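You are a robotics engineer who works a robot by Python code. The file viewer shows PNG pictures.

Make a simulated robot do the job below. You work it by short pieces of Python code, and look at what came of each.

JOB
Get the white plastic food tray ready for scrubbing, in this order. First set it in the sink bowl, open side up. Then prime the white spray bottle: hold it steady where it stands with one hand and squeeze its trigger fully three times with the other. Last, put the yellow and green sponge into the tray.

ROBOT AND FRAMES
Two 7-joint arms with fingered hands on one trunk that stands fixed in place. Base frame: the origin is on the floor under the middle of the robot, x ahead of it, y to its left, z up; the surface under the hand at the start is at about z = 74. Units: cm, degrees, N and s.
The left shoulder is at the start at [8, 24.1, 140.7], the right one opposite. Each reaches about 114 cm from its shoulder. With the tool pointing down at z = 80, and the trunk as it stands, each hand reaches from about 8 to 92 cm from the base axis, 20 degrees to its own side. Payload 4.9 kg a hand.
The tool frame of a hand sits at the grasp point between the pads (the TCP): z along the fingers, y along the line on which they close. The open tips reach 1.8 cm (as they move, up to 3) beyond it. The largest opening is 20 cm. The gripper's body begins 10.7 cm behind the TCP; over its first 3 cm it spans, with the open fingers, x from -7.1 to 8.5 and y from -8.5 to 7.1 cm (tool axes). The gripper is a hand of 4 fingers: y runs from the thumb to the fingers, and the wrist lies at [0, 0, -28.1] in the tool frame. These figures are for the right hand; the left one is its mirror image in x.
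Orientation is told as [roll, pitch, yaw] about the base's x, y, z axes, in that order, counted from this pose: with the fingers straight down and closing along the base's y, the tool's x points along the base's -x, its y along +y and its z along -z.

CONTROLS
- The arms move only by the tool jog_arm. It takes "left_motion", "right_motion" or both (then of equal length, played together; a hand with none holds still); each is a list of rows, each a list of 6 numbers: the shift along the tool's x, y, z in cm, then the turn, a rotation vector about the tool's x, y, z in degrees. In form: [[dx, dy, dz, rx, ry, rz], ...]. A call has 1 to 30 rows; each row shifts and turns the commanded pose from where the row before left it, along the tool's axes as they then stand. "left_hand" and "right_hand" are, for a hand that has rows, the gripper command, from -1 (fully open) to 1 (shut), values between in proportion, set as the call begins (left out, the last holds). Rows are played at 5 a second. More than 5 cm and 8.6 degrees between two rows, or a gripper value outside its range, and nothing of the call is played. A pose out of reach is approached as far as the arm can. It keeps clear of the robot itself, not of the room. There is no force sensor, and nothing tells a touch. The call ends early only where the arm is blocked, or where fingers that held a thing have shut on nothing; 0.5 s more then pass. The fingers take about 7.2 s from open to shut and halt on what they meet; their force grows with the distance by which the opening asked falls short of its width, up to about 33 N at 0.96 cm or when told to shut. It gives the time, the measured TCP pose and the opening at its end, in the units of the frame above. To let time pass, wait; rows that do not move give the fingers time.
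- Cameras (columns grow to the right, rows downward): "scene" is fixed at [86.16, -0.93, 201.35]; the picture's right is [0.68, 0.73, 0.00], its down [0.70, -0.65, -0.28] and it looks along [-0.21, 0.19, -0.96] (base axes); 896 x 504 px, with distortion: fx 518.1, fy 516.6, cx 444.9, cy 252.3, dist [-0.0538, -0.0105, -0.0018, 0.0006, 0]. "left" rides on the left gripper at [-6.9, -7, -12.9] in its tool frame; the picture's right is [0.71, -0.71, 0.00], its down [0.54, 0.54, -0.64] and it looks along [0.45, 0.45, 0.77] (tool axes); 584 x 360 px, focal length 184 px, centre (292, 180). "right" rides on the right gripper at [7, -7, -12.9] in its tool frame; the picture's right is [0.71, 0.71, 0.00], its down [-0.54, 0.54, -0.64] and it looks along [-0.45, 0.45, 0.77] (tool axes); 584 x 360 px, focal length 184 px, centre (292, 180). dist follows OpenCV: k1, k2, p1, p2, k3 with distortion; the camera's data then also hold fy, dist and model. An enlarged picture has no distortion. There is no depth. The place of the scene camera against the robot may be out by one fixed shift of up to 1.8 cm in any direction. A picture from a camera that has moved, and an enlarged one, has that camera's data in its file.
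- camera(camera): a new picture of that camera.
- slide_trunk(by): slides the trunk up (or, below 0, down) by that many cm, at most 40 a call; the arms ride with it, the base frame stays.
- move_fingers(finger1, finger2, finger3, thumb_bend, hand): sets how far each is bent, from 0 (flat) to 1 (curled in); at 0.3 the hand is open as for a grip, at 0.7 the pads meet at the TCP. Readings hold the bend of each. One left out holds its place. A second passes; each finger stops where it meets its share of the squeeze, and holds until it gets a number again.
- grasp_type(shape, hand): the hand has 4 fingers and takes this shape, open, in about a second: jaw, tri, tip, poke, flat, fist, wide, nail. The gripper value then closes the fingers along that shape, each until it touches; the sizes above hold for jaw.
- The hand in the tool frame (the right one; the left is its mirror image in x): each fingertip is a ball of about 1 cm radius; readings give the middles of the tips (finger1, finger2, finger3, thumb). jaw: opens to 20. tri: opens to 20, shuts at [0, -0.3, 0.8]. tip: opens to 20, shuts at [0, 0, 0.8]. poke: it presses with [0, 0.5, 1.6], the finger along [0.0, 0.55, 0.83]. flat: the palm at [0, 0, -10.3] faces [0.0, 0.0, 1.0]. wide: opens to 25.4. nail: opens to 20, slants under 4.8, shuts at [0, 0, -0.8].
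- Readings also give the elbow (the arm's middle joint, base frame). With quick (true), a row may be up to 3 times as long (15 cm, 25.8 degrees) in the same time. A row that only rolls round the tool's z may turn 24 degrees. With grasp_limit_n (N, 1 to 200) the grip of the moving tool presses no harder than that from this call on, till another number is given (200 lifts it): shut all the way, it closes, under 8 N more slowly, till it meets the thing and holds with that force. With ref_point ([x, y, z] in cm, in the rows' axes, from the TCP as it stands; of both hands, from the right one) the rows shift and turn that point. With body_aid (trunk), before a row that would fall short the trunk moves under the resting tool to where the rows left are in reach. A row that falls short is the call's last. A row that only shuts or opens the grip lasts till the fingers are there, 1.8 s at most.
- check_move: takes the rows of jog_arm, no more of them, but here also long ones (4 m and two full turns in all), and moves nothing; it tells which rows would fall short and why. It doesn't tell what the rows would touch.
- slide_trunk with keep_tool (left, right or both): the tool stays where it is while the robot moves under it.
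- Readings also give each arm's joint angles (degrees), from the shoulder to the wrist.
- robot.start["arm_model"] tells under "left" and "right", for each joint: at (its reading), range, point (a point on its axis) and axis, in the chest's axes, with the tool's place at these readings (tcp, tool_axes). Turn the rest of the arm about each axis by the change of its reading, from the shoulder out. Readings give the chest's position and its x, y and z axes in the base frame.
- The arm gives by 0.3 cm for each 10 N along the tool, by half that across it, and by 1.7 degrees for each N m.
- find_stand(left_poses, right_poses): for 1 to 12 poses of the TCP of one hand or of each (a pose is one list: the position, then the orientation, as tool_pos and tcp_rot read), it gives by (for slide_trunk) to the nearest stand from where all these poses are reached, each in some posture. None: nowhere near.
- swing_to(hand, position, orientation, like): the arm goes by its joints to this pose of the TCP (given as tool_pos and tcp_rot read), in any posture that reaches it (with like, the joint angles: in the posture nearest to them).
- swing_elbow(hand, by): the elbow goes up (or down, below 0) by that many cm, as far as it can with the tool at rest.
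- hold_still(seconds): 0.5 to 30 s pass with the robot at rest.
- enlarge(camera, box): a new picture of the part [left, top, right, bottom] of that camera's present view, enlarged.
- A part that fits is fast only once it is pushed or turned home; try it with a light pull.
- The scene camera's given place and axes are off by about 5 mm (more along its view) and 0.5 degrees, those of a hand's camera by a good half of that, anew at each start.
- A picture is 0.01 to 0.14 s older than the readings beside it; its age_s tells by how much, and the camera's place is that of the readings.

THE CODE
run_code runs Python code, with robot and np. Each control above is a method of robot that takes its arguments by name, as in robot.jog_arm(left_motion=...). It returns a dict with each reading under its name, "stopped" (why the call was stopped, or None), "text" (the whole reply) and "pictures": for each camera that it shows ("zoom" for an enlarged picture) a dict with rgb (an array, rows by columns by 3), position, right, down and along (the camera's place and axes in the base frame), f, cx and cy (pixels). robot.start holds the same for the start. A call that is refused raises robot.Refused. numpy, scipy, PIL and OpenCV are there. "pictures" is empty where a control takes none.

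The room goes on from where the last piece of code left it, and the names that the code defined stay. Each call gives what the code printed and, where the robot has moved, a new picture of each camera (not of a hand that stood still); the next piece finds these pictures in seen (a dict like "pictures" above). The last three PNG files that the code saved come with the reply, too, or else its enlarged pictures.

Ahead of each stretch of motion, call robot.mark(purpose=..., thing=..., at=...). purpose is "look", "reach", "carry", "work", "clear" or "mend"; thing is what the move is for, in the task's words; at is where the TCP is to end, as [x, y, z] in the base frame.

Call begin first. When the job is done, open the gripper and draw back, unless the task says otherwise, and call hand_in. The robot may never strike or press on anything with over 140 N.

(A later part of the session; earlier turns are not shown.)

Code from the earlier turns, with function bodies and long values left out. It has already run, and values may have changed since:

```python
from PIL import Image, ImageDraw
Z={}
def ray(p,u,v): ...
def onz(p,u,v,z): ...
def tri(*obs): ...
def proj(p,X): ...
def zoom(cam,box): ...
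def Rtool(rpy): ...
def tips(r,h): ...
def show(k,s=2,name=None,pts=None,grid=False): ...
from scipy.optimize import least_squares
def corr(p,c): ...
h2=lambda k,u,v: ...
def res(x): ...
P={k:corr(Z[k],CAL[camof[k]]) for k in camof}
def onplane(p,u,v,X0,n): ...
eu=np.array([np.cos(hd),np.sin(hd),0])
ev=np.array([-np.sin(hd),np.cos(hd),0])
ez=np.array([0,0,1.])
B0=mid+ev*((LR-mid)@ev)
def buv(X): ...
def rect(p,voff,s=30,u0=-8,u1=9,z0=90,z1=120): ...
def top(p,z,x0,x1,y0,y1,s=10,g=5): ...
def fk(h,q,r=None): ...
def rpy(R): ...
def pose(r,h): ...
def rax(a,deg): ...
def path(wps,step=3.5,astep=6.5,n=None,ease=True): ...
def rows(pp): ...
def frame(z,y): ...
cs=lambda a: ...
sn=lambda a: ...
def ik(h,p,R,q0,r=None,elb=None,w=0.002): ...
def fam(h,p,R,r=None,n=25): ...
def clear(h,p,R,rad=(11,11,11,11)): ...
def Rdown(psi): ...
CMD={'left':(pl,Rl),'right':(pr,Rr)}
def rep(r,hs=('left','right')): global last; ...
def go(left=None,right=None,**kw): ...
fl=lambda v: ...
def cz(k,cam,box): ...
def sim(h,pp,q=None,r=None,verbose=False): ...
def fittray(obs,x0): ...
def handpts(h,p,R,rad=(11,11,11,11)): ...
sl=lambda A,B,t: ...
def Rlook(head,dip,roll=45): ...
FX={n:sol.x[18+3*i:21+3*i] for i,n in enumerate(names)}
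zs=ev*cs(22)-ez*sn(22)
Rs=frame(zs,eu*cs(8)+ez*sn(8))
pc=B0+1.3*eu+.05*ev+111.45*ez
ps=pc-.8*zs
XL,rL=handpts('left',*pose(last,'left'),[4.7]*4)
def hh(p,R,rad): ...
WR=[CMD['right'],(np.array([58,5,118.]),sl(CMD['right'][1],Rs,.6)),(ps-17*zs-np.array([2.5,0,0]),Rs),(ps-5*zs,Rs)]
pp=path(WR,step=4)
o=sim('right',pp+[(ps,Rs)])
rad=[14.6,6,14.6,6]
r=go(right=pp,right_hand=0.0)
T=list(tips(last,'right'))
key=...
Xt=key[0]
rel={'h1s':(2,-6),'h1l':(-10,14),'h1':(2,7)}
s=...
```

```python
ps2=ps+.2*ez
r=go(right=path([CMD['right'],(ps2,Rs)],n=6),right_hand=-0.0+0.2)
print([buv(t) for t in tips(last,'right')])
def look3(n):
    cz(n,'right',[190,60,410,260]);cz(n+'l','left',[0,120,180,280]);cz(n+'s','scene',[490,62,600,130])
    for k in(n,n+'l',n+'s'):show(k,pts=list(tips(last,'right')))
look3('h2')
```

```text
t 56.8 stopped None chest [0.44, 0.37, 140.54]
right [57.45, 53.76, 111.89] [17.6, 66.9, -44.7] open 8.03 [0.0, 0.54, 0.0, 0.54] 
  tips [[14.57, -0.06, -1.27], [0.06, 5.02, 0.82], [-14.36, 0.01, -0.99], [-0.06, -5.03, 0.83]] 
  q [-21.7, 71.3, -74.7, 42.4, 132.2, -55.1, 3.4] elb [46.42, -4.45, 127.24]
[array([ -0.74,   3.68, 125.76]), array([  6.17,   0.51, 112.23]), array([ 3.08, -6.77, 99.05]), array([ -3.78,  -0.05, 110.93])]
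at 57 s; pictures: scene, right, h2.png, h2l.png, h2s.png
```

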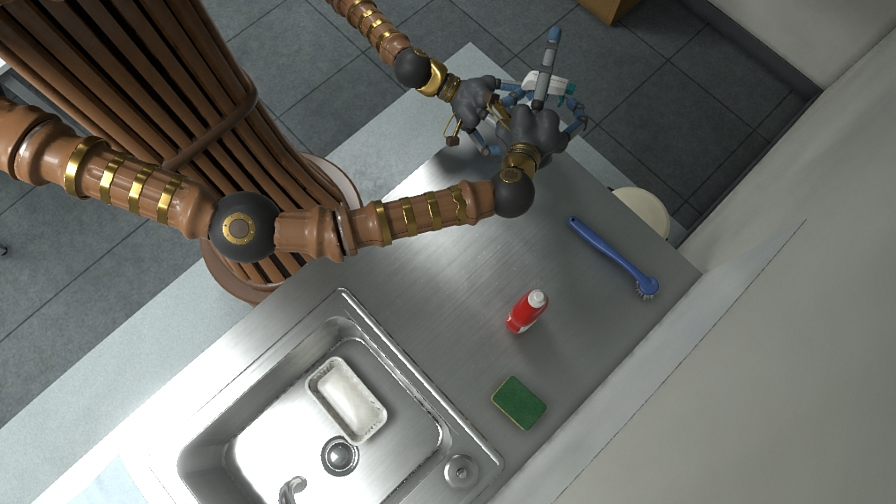

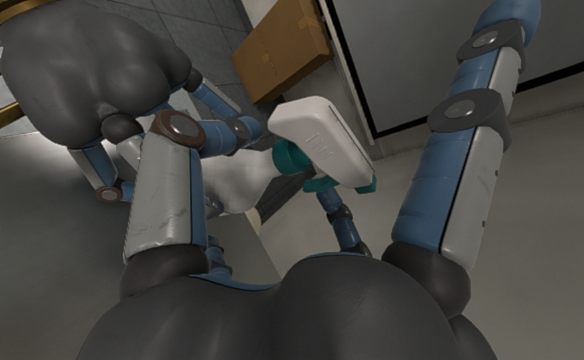

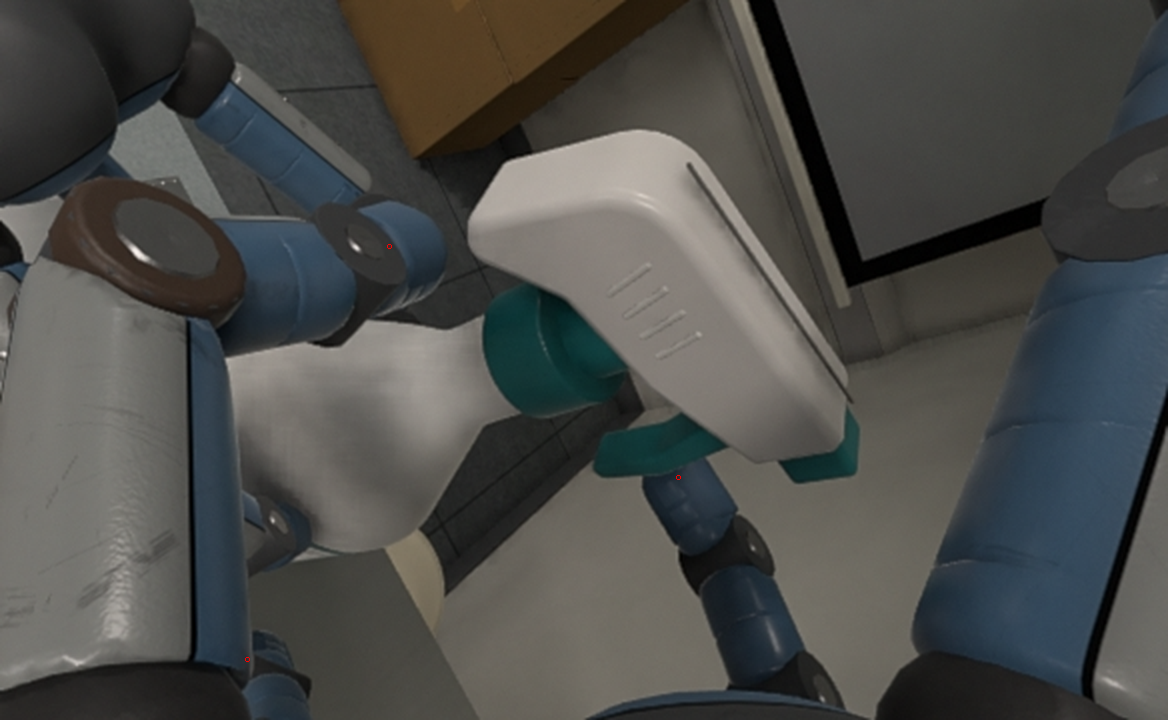

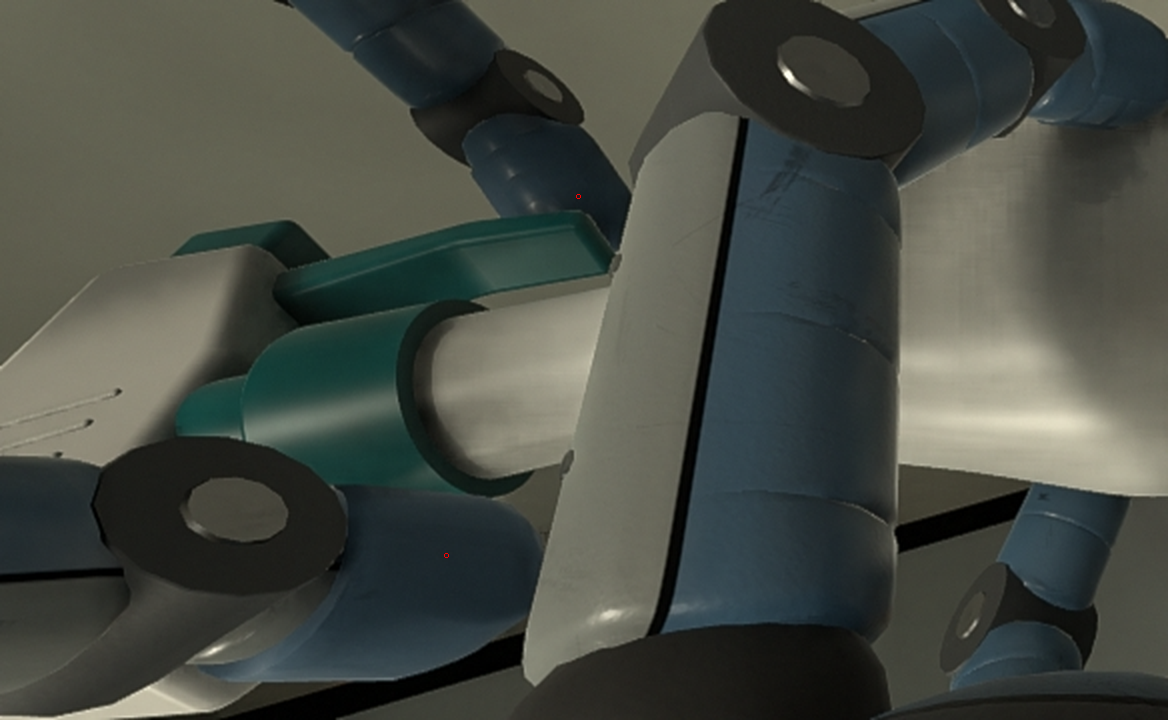

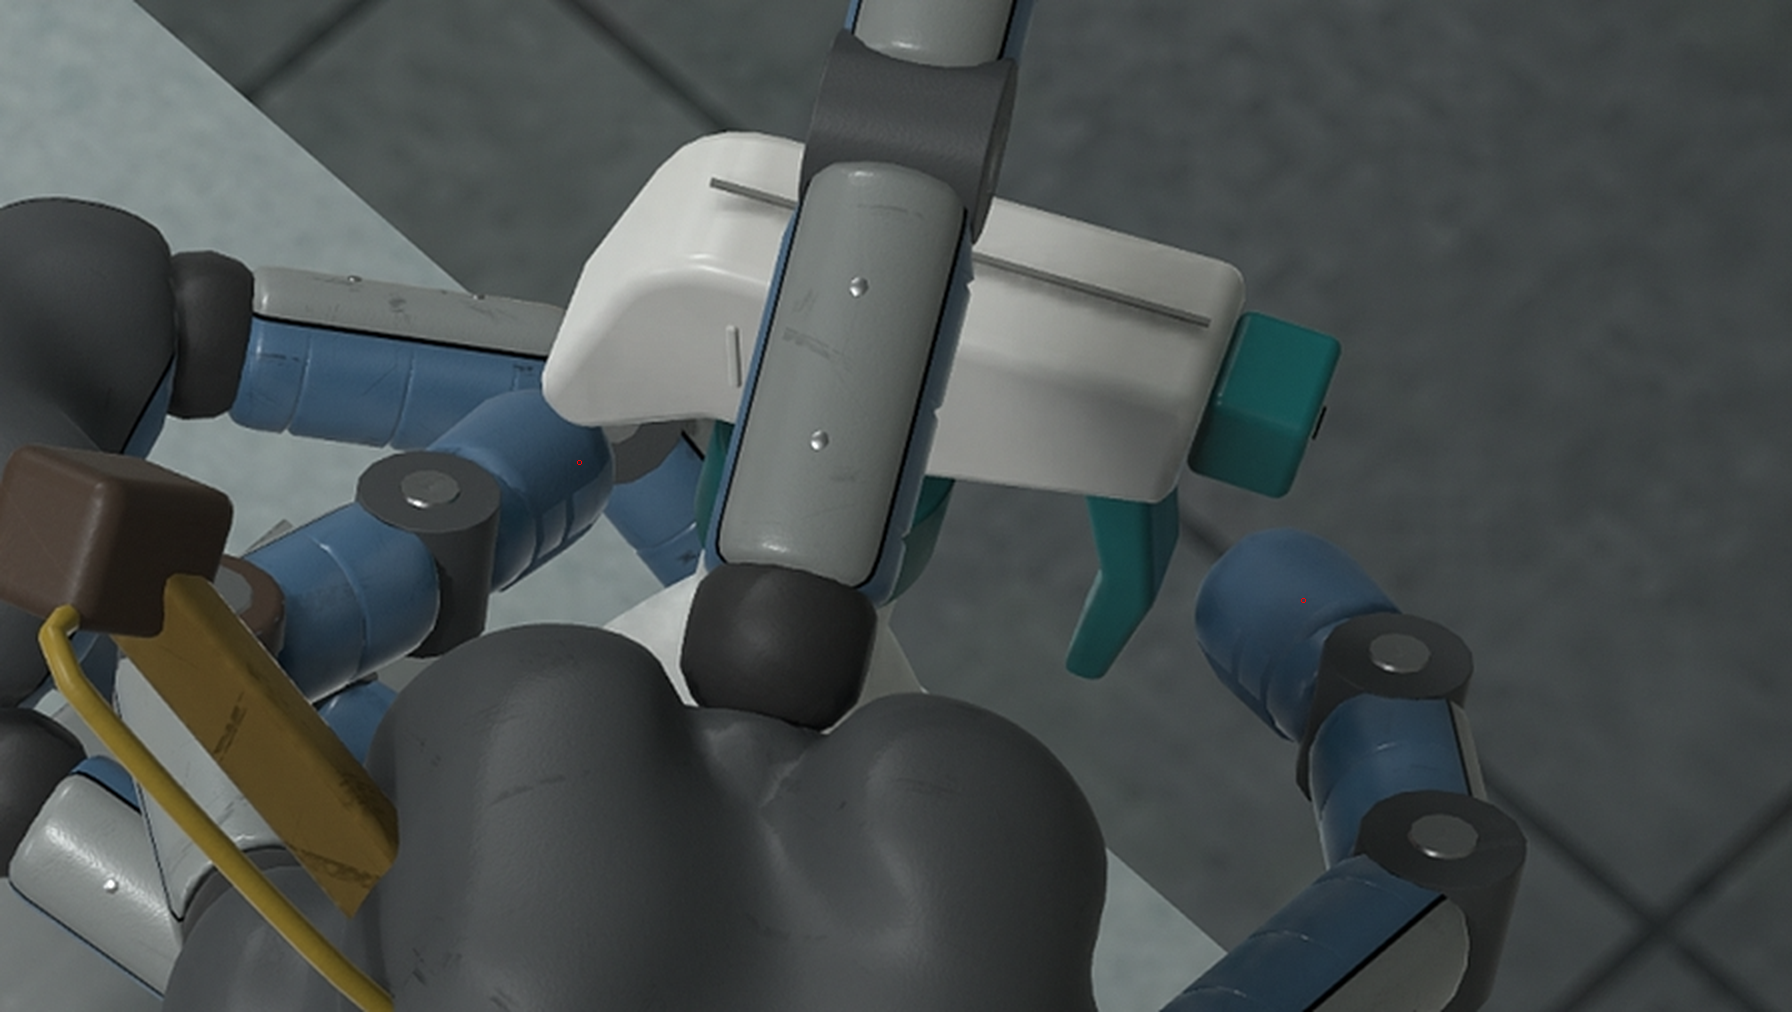

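```python
pR,RR=pose(last,'right')
OB={'line_rear':{'h2':(689,164),'h2s':(711,182),'h1':(660,140)},'rib1t':{'h2':(650,265),'h2s':(731,326),'h1':(632,212)},'rib1b':{'h2':(609,294),'h2s':(737,386),'h1':(604,240)},'rib4b':{'h2':(659,357),'h2l':(118,392),'h1':(641,290)}}
def f(x):
    d=x[:3];Q={k:dict(P[k]) for k in('h2','h2s','h2l','h1')}
    Q['h2s']['position']=Q['h2s']['position']+x[3:6];Q['h2l']['position']=Q['h2l']['position']+x[6:9]
    for k in('h1','h2'):Q[k]['position']=Q[k]['position']+x[9:12]
    o=list(x[3:6]/.6)+list(x[6:9]/.3)+list(x[9:12]/.25)+list(d/.4)
    def add(k,X,uv,s=2):o.extend((2*proj(Q[k],X)-uv)/s)
    for n,ob in OB.items():
        for k,uv in ob.items():add(k,FX[n]+d,uv,4 if k=='h1' else 2)
    for k,uv in {'h2':(597,471),'h2s':(1085,674),'h2l':(580,215)}.items():add(k,x[12:15]+d,uv,4)
    th=lambda s:pR+RR@[s*1.1,x[15],x[16]];f2=lambda s:pR+RR@[s*1.1,x[17],x[18]]
    add('h2',th(1),(362,240),4);add('h2s',th(1),(430,489));add('h2l',th(-1),(234,509),5)
    add('h2',f2(1),(756,547));add('h2s',f2(1),(1399,652));add('h2l',f2(-1),(544,85))
    return np.array(o)
s=least_squares(f,np.r_[np.zeros(12),key[0],-6.5,-1.3,6.3,-1.3]);x_=s.x;print(x_,s.cost,s.fun.round(1))
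dB=x_[:3];print('trigger corner',buv(x_[12:15]),'tips',[buv(t-dB) for t in tips(last,'right')[[1,3]]])
```

```text
[  0.13   0.17   0.04   0.12   0.14  -0.22  -0.02  -0.33  -0.29   0.06
   0.02  -0.15  60.07  54.93 111.06  -5.94  -1.75   6.97  -1.23] 10.273428325017736 [ 0.2  0.2 -0.4 -0.1 -1.1 -1.   0.2  0.1 -0.6  0.3  0.4  0.1  0.  -0.8
  0.4  0.4  0.1  1.  -0.2 -1.   1.2 -0.3  0.4  0.8 -0.4  0.7 -0.5  0.1
  0.3  0.6 -0.9  0.6 -0.4  0.8 -0.2  0.5  0.3  0.8 -0.   0.3  0.   0.9
  0.7  0.  -0.6 -0.9 -0.1 -1.5  1.1 -0.7 -0.5  0.5  0.8 -0.5]
trigger corner [  4.08  -0.63 111.06] tips [array([  5.98,   0.41, 112.2 ]), array([ -3.97,  -0.15, 110.89])]
at 57 s; pictures: none, as the robot has not moved
```

```python
p_,R_=CMD['right'];ps3=p_+.28*eu-.1*ev;Rs3=rax(ez,-2.8)@R_
r=go(right=path([CMD['right'],(ps3,Rs3)],n=2),right_hand=0.36)
robot.mark(purpose='work',thing='trigger of the white spray bottle',at=fl(ps3))
r=robot.move_fingers(finger2=0.7,thumb_bend=0.61,hand='right');rep(r);print(r['text'][:200])
print([buv(t-dB) for t in tips(last,'right')[[1,3]]])
look3('h3')
```

```text
t 57.7 stopped None chest [0.4, 0.4, 140.67]
right [57.8, 53.59, 111.98] [17.1, 66.8, -47.9] open 6.55 [0.0, 0.58, 0.0, 0.57] 
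  tips [[14.31, -0.04, -1.14], [0.02, 4.03, 0.66], [-14.1, -0.1, -0.91], [-0.01, -4.02, 0.63]] 
  q [-19.5, 71.4, -77.5, 46.5, 132.7, -50.4, 6.2] elb [47.07, -6.11, 127.18]
t 58.7 stopped None chest [0.35, 0.39, 140.67]
left [55.23, 53.5, 97.85] [62.0, -41.6, -44.7] open 8.12 [0.55, 0.56, 0.56, 0.53] 
  tips [[-4.82, -0.07, 0.72], [0.19, 4.61, 0.66], [4.51, 0.3, 0.67], [-0.04, -4.97, 0.66]] 
  q [-43.7, -42.0, 48.8, 130.2, -18.7, -44.1, 98.2] elb [-10.11, 45.5, 105.65]
right [57.49, 53.67, 111.87] [17.2, 67.0, -47.8] open 13.58 [0.0, 0.57, 0.0, 0.62] 
  tips [[14.59, -0.04, -1.28], [-0.09, 4.01, 0.99], [-14.38, 0.03, -1.09], [-0.02, -3.12, 0.83]] 
  q [-19.4, 71.3, -77.5, 46.8, 132.7, -50.3, 6.3] elb [46.99, -6.24, 127.25]
time: 58.7
left_tool_pos: [55.23, 53.5, 97.85]
left_tcp_rot: [62.0, -41.6, -44.7]
left_opening: 8.12
left_shape: jaw
left_bend: [0.55, 0.56, 0.56, 0.53]
left_fingertips: [[-4.82, -0.07, 0.72], [0.19, 
[array([  5.04,   0.17, 111.84]), array([ -2.05,   0.01, 111.14])]
at 59 s; pictures: scene, right, h3.png, h3l.png, h3s.png
```

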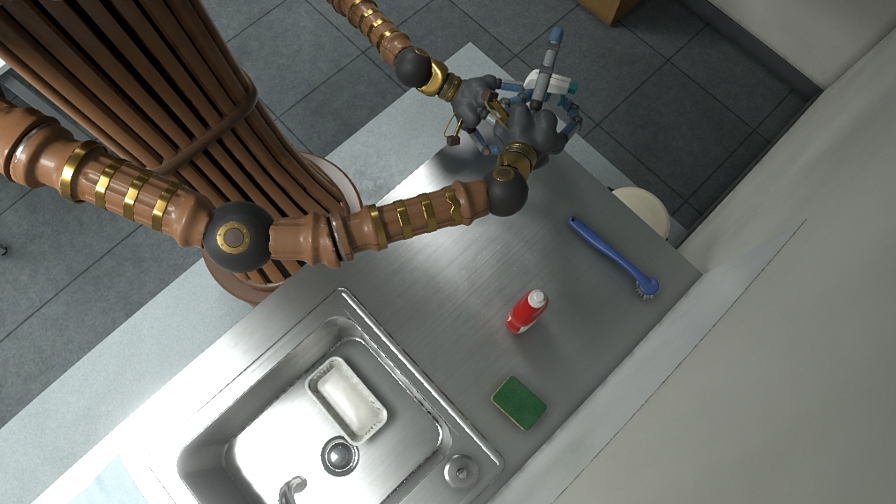

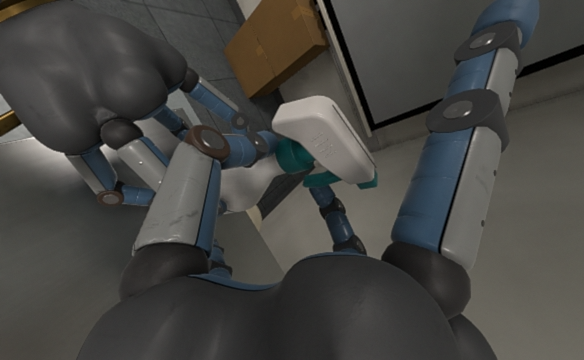

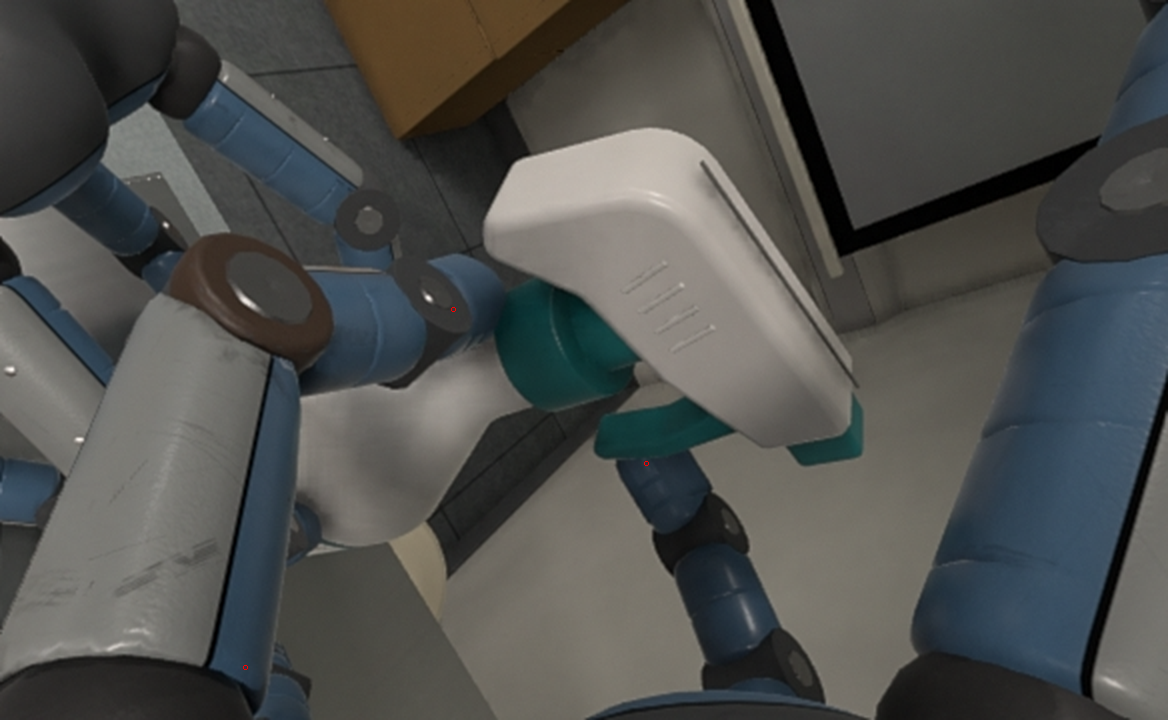

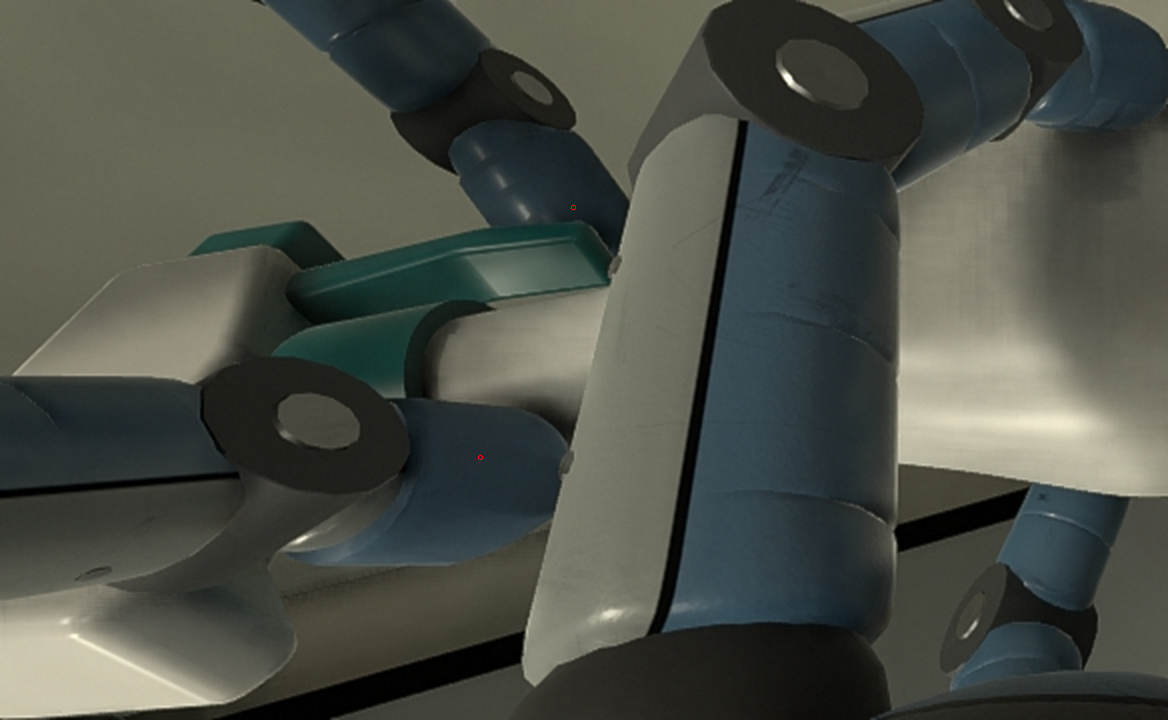

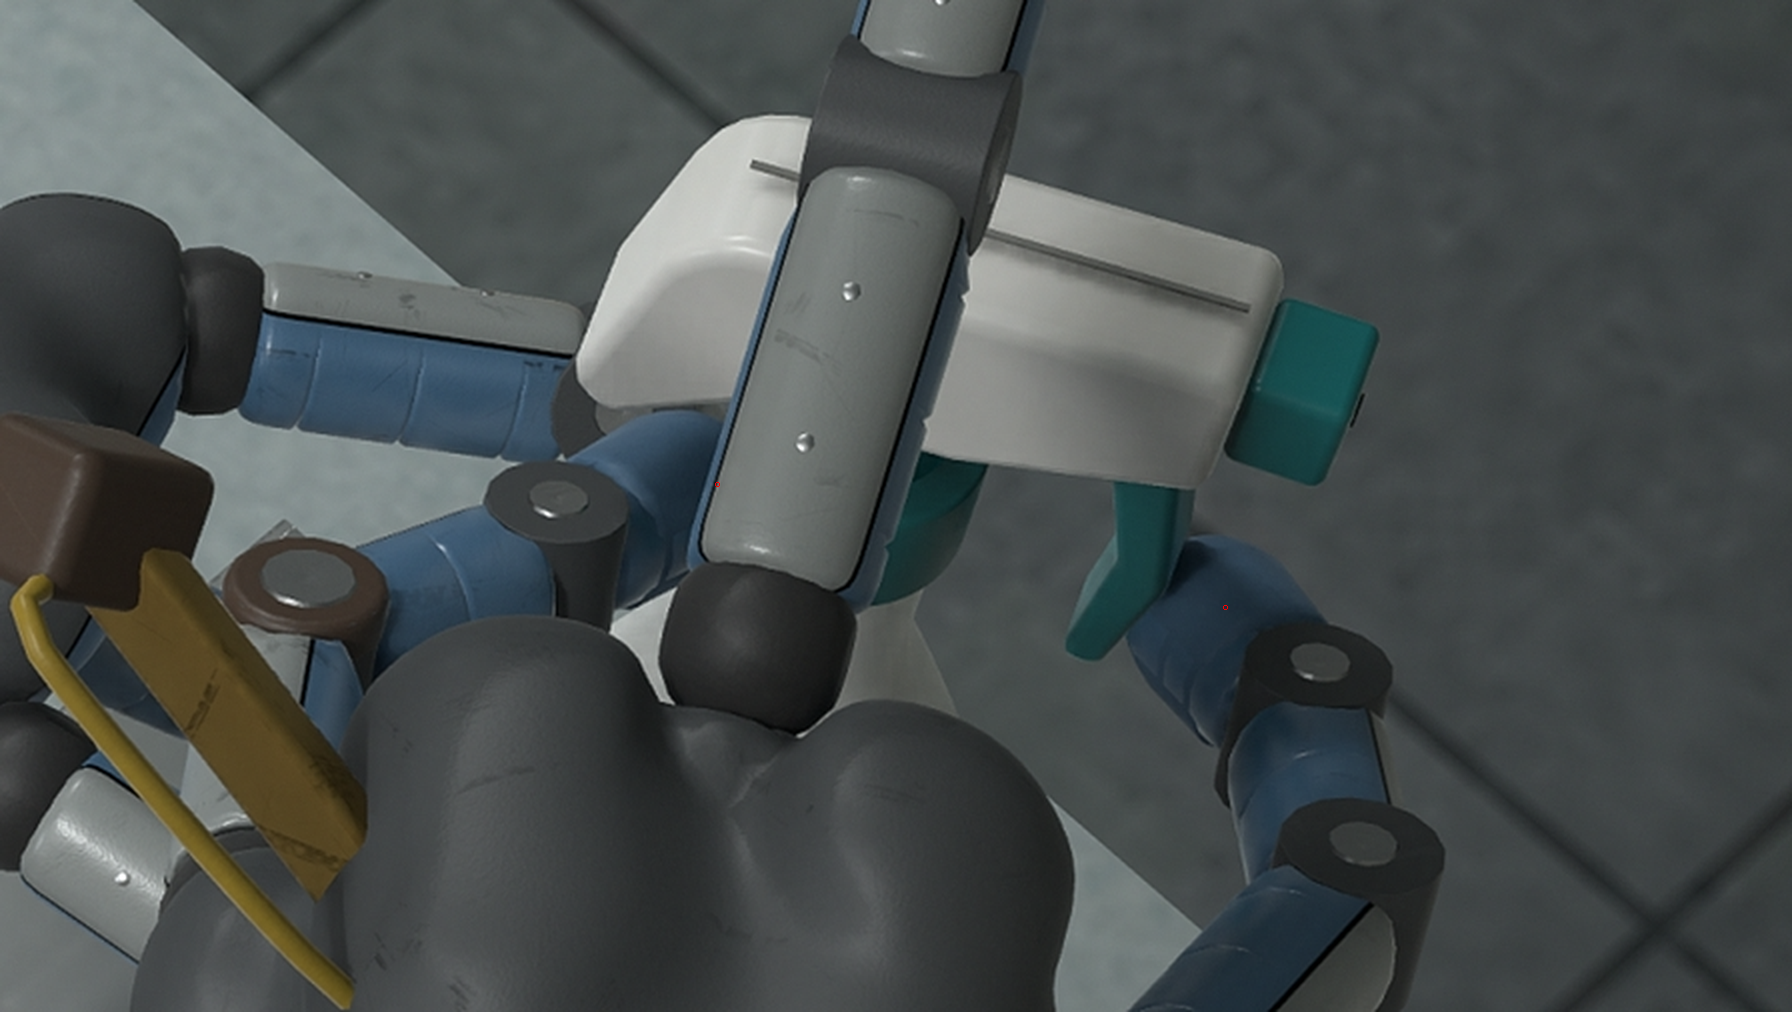

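```python
print(last['right_shape'])
r=robot.hold_still(seconds=0.8);rep(r,['right']);print(r['right_shape'])
```

```text
fingers
t 59.5 stopped None chest [0.35, 0.39, 140.67]
right [57.5, 53.67, 111.87] [17.3, 67.0, -47.9] open 13.58 [0.0, 0.57, 0.0, 0.62] 
  tips [[14.59, -0.04, -1.28], [-0.09, 4.01, 0.99], [-14.38, 0.03, -1.09], [0.02, -3.26, 0.82]] 
  q [-19.4, 71.2, -77.5, 47.0, 132.6, -50.1, 6.3] elb [46.99, -6.24, 127.25]
fingers
at 60 s; pictures: scene
```

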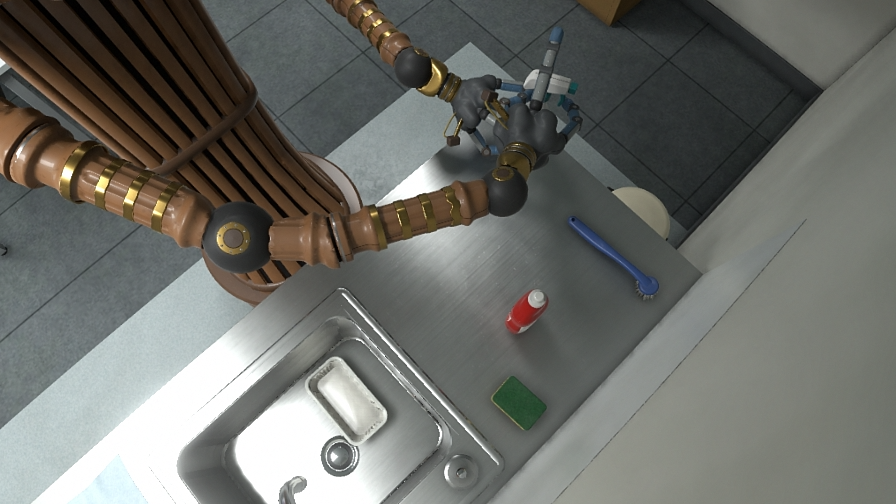

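```python
p_,R_=CMD['right']
r=go(right=path([CMD['right'],(p_-.6*eu,R_)],n=3),right_hand=1)
print(r['right_shape'])
if r['right_shape']!='tip':
    r=robot.move_fingers(finger1=0,finger3=0,hand='right');rep(r)
else:
    r=robot.hold_still(seconds=0.6);rep(r)
print([buv(t-dB) for t in tips(last,'right')[[1,3]]])
look3('h4')
```

```text
t 61.2 stopped None chest [0.44, 0.53, 140.55]
right [57.06, 53.4, 111.69] [17.1, 66.8, -48.1] open 4.34 [0.26, 0.62, 0.24, 0.62] 
  tips [[11.7, -0.03, 0.55], [-0.35, 2.97, 0.71], [-11.96, 0.1, 0.58], [0.01, -2.7, 0.79]] 
  q [-18.3, 71.0, -78.1, 49.4, 131.7, -49.3, 7.6] elb [47.41, -6.95, 126.86]
tip
t 61.8 stopped None chest [0.43, 0.53, 140.55]
left [55.22, 53.47, 97.83] [62.7, -41.2, -45.5] open 8.12 [0.55, 0.56, 0.56, 0.53] 
  tips [[-4.83, -0.21, 0.67], [0.17, 4.65, 0.79], [4.51, 0.3, 0.67], [-0.04, -4.97, 0.66]] 
  q [-43.4, -42.1, 48.3, 130.3, -19.5, -43.7, 98.1] elb [-10.42, 45.58, 105.59]
right [57.06, 53.4, 111.72] [17.0, 66.7, -47.8] open 4.34 [0.26, 0.62, 0.24, 0.62] 
  tips [[11.7, -0.03, 0.55], [-0.4, 3.08, 0.75], [-11.72, 0.14, 0.52], [0.01, -2.7, 0.79]] 
  q [-18.2, 71.0, -78.1, 49.5, 131.7, -49.2, 7.6] elb [47.41, -6.95, 126.86]
[array([  3.64,  -0.22, 111.39]), array([ -2.15,  -0.08, 111.08])]
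at 62 s; pictures: scene, right, h4.png, h4l.png, h4s.png
```

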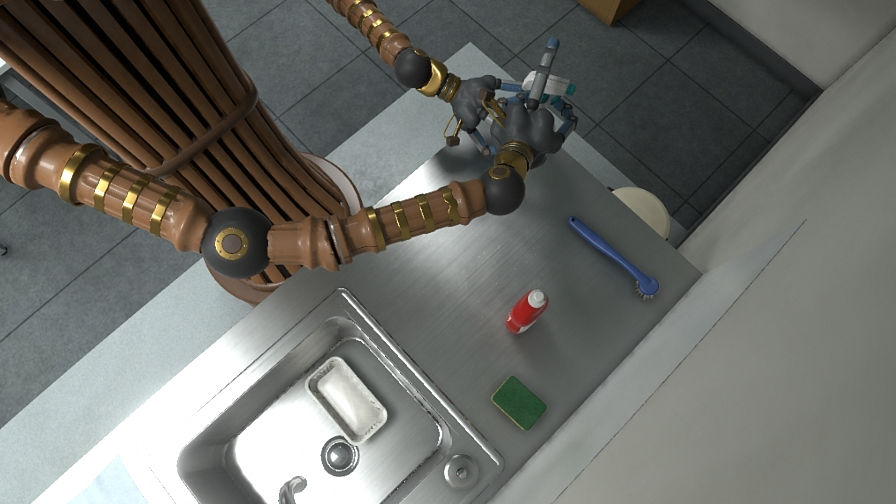

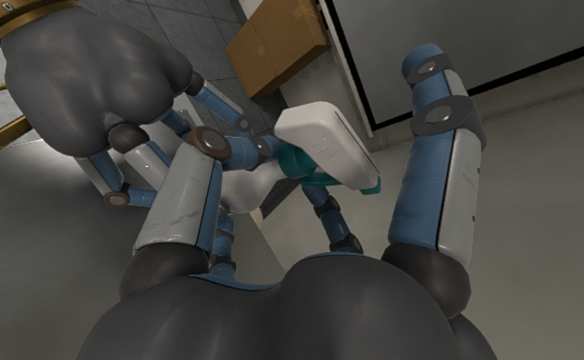

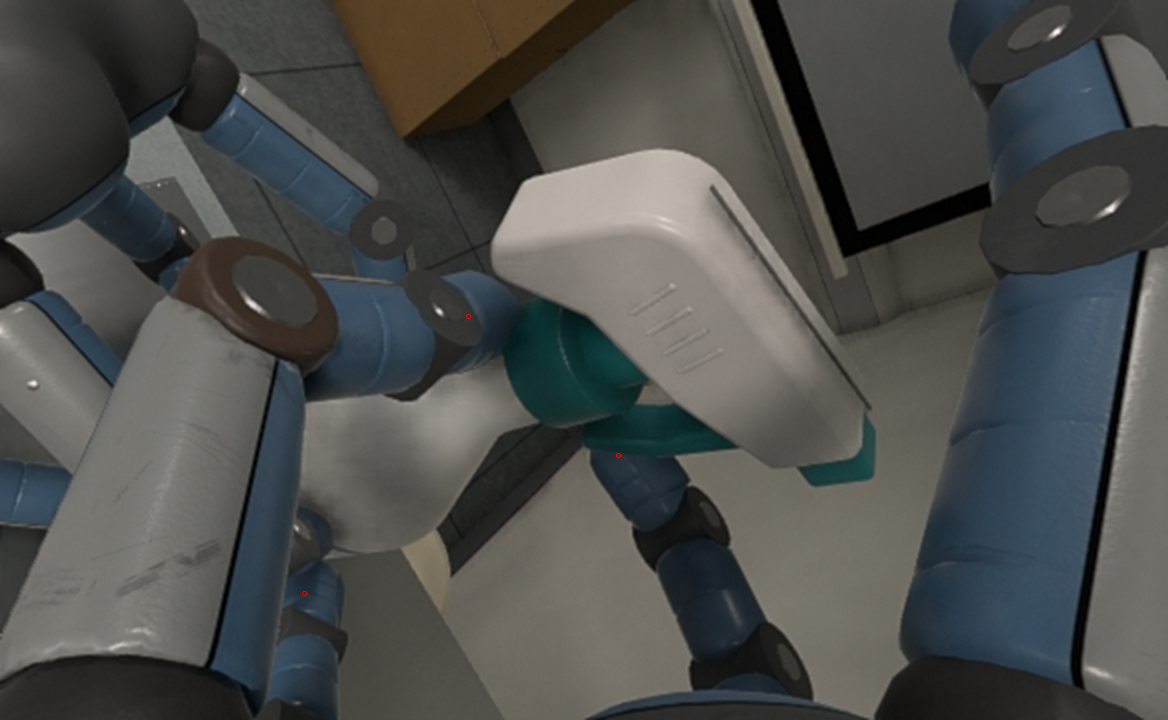

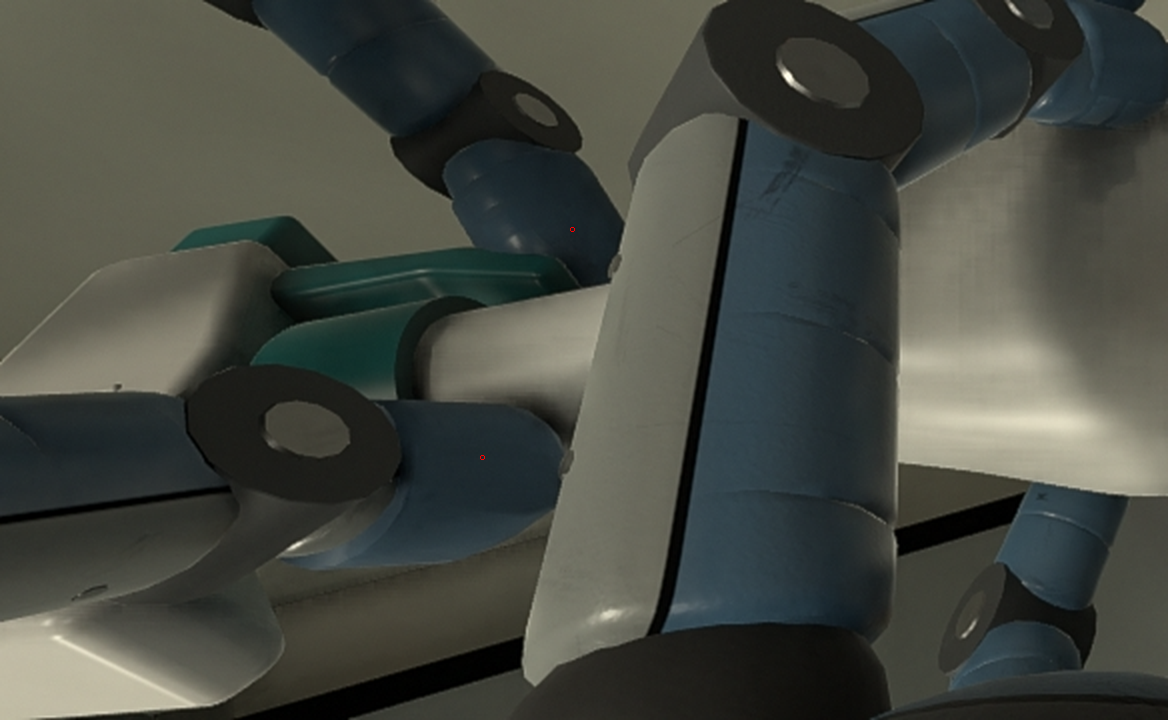

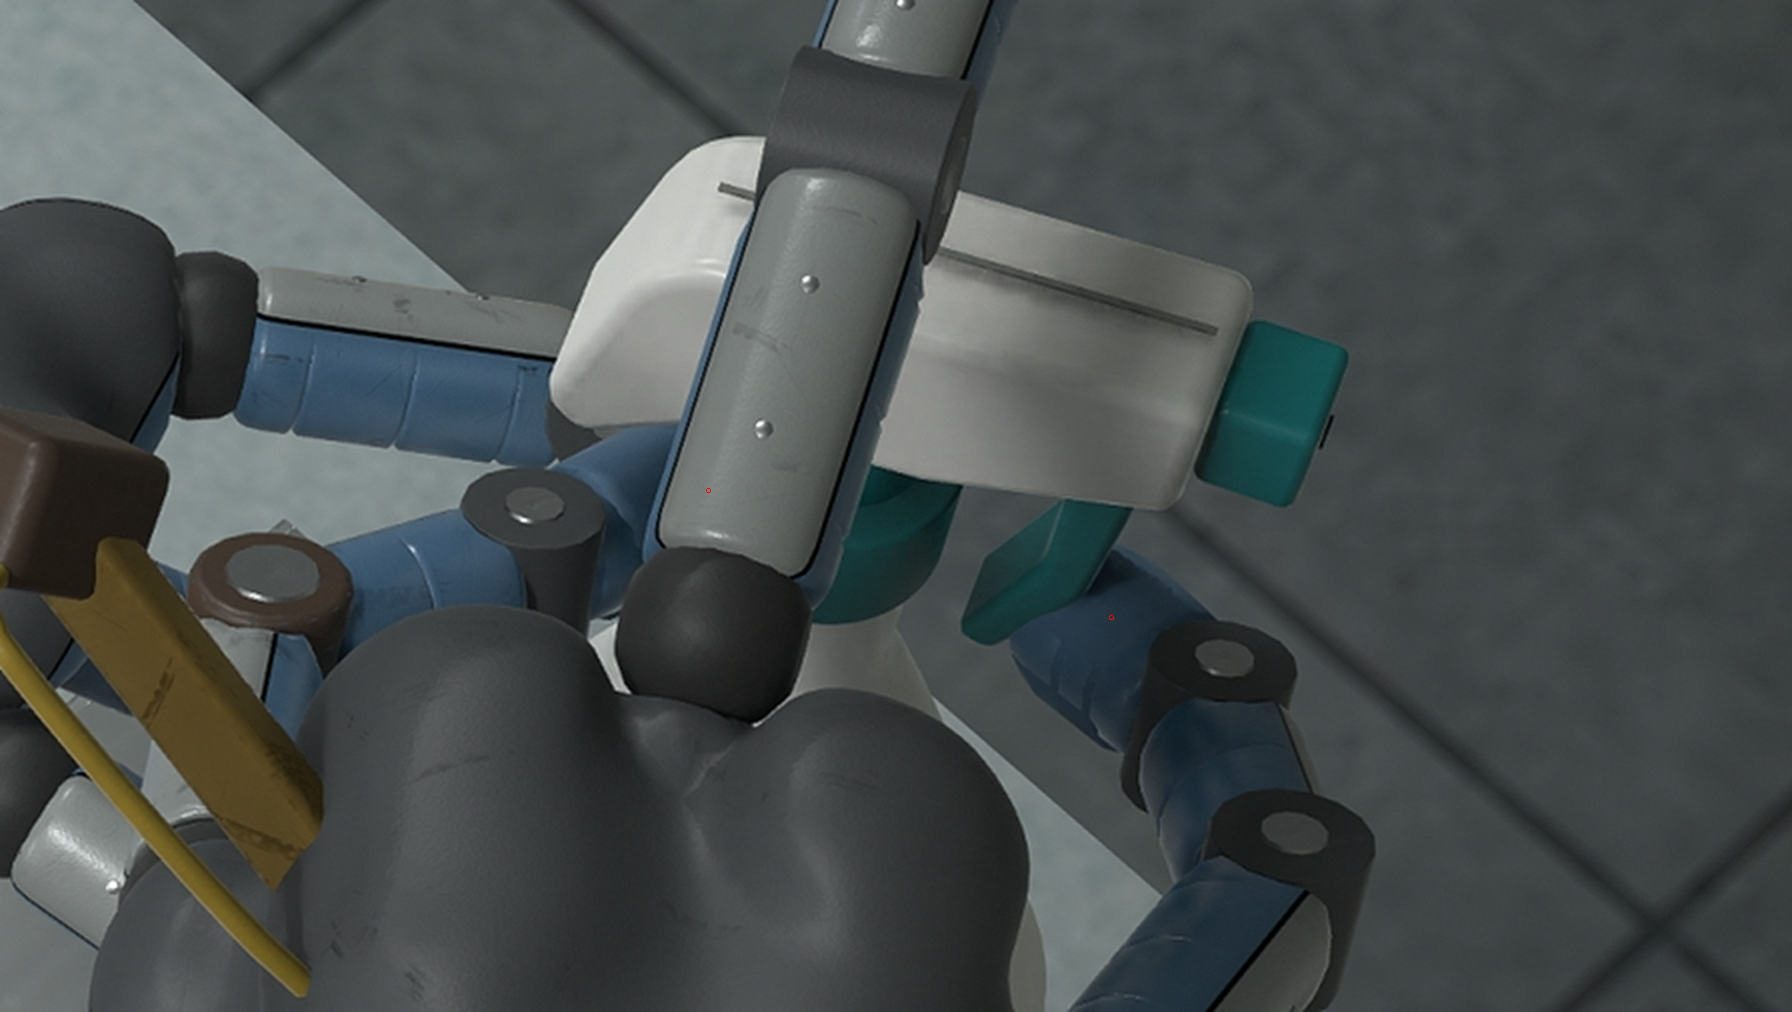

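```python
from scipy import ndimage as ndi
def trig(p):
    a=p['rgb'].astype(float);m=(a[...,1]>a[...,0]*1.9+5)&(abs(a[...,1]-a[...,2])<0.13*a[...,1]+2)&(a[...,1]>35)
    m=ndi.binary_opening(m,iterations=1);lab,n=ndi.label(m);out={}
    for i in range(1,n+1):
        v,u=np.nonzero(lab==i)
        if len(u)<500:continue
        if u.mean()>605:out['noz']=np.array([u.mean(),v.mean()])
        elif u.mean()>490:
            s_=v-.27*u;k=s_>s_.max()-8;out['tip']=np.array([u[k].mean(),v[k].mean()])
    d=out['tip']-out['noz'];return round(float(d@[.963,.27])/39.5,3),out['tip'].round(1),out['noz'].round(1)
for k in('h2s','h3s','h4s'):print(k,trig(Z[k]))
n_=0
def probe():
    global n_;n_+=1
    a=cz('p%ds'%n_,'scene',[490,62,600,130]);cz('p%d'%n_,'right',[190,60,410,260]);print('  trig',n_,trig(a),last['right_opening'],last['right_fingertips'])
r=robot.jog_arm(right_motion=[[0]*6]*2,grasp_limit_n=26);last=r;probe()
Image.fromarray(np.hstack([Z['h4']['rgb'],Z['p1']['rgb'],np.clip(4*abs(Z['h4']['rgb'].astype(int)-Z['p1']['rgb']),0,255).astype('u1')])).save('d.png');show('p1s')
```

```text
h2s (-1.38, array([541.9, 333.3]), array([635.6, 200.7]))
h3s (-1.851, array([541.6, 323.8]), array([653.5, 195.3]))
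h4s (-2.819, array([490.2, 315.7]), array([636.8, 205.5]))
  trig 1 (-2.815, array([490.6, 315. ]), array([637.1, 204.3])) 4.32 [[11.7, -0.03, 0.55], [-0.4, 3.08, 0.75], [-11.72, 0.14, 0.52], [0.01, -2.7, 0.79]]
at 63 s; pictures: scene, d.png, p1s.png
```

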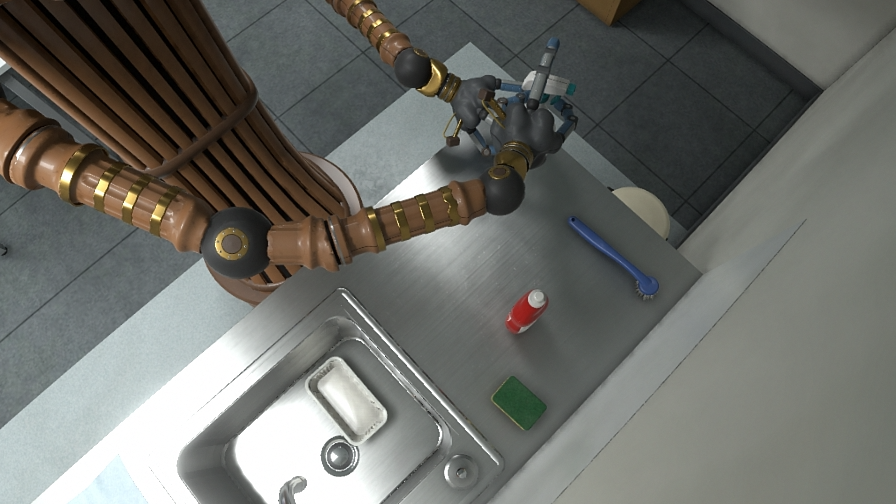

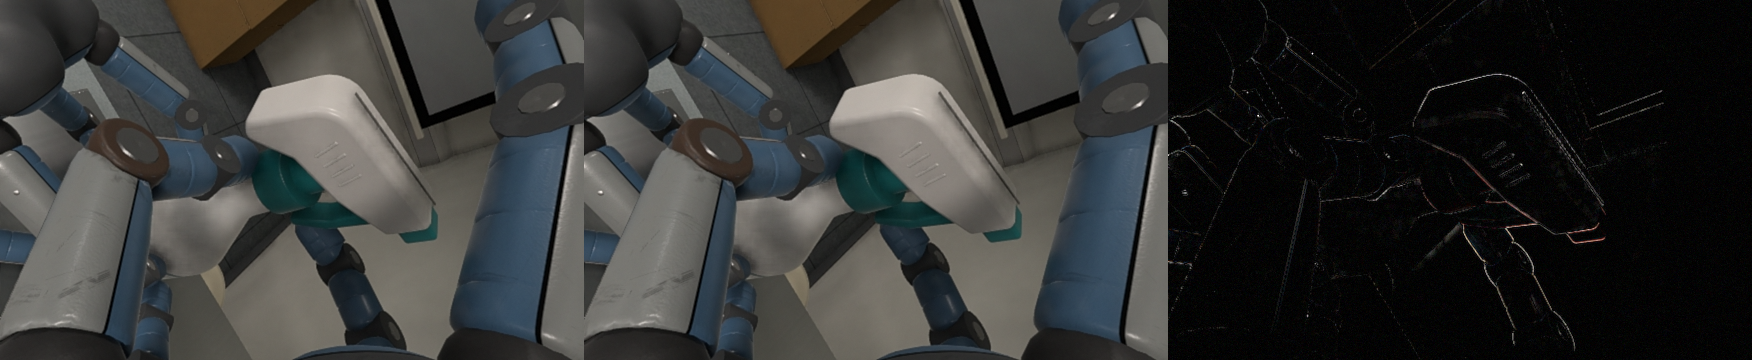

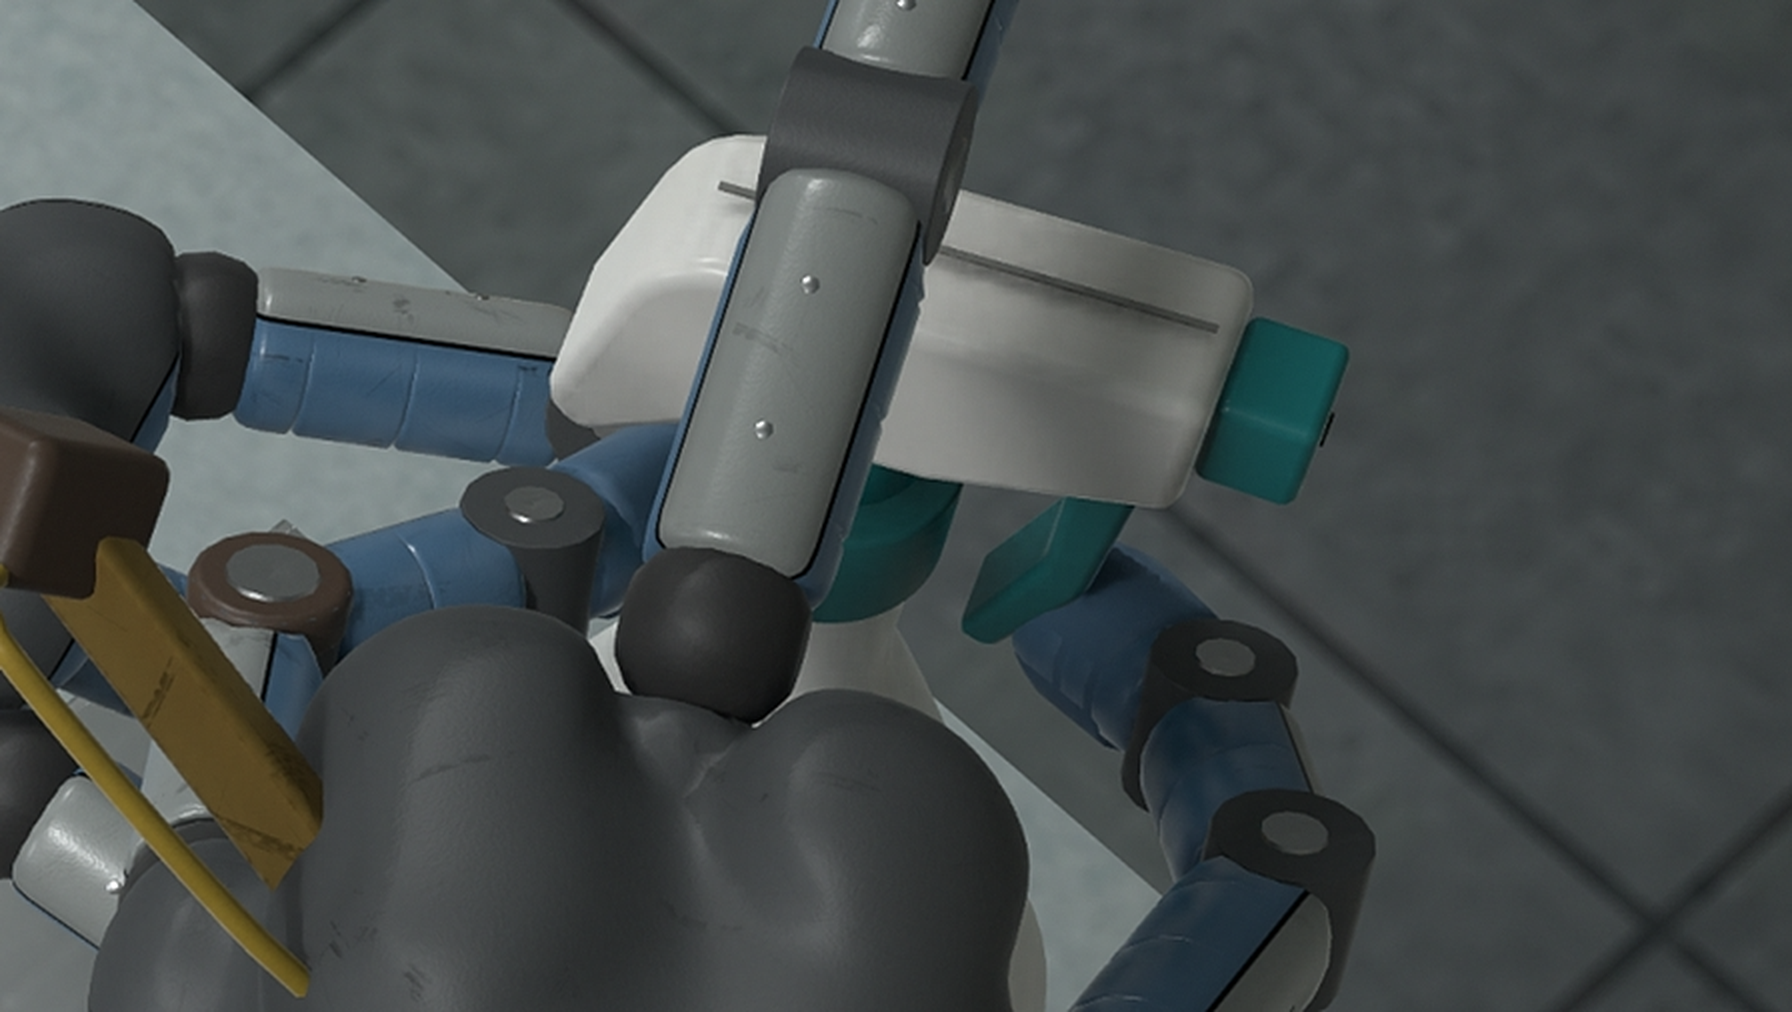

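```python
r=robot.jog_arm(right_motion=[[0]*6]*2,grasp_limit_n=19);last=r;probe()
if trig(Z['p2s'])[0]<-2.77:
    r=robot.jog_arm(right_motion=[[0]*6]*2,grasp_limit_n=13);last=r;probe()
dif=lambda a,b:np.clip(4*abs(Z[a]['rgb'].astype(int)-Z[b]['rgb']),0,255).astype('u1')
Image.fromarray(np.hstack([Z['p%d'%n_]['rgb'],dif('p1','p2'),dif('p2','p%d'%n_)])).save('d.png');show('p%ds'%n_)
```

```text
trig 2 (-2.824, array([490.9, 313.4]), array([637.9, 202.2])) 4.2 [[11.7, -0.03, 0.55], [-0.21, 3.1, 0.8], [-11.83, 0.09, 0.53], [0.01, -2.7, 0.79]]
  trig 3 (-2.812, array([492.1, 312.4]), array([638.8, 200.5])) 4.15 [[11.7, -0.03, 0.55], [-0.16, 3.25, 0.84], [-11.83, 0.09, 0.53], [0.0, -2.7, 0.75]]
at 64 s; pictures: scene, d.png, p3s.png
```

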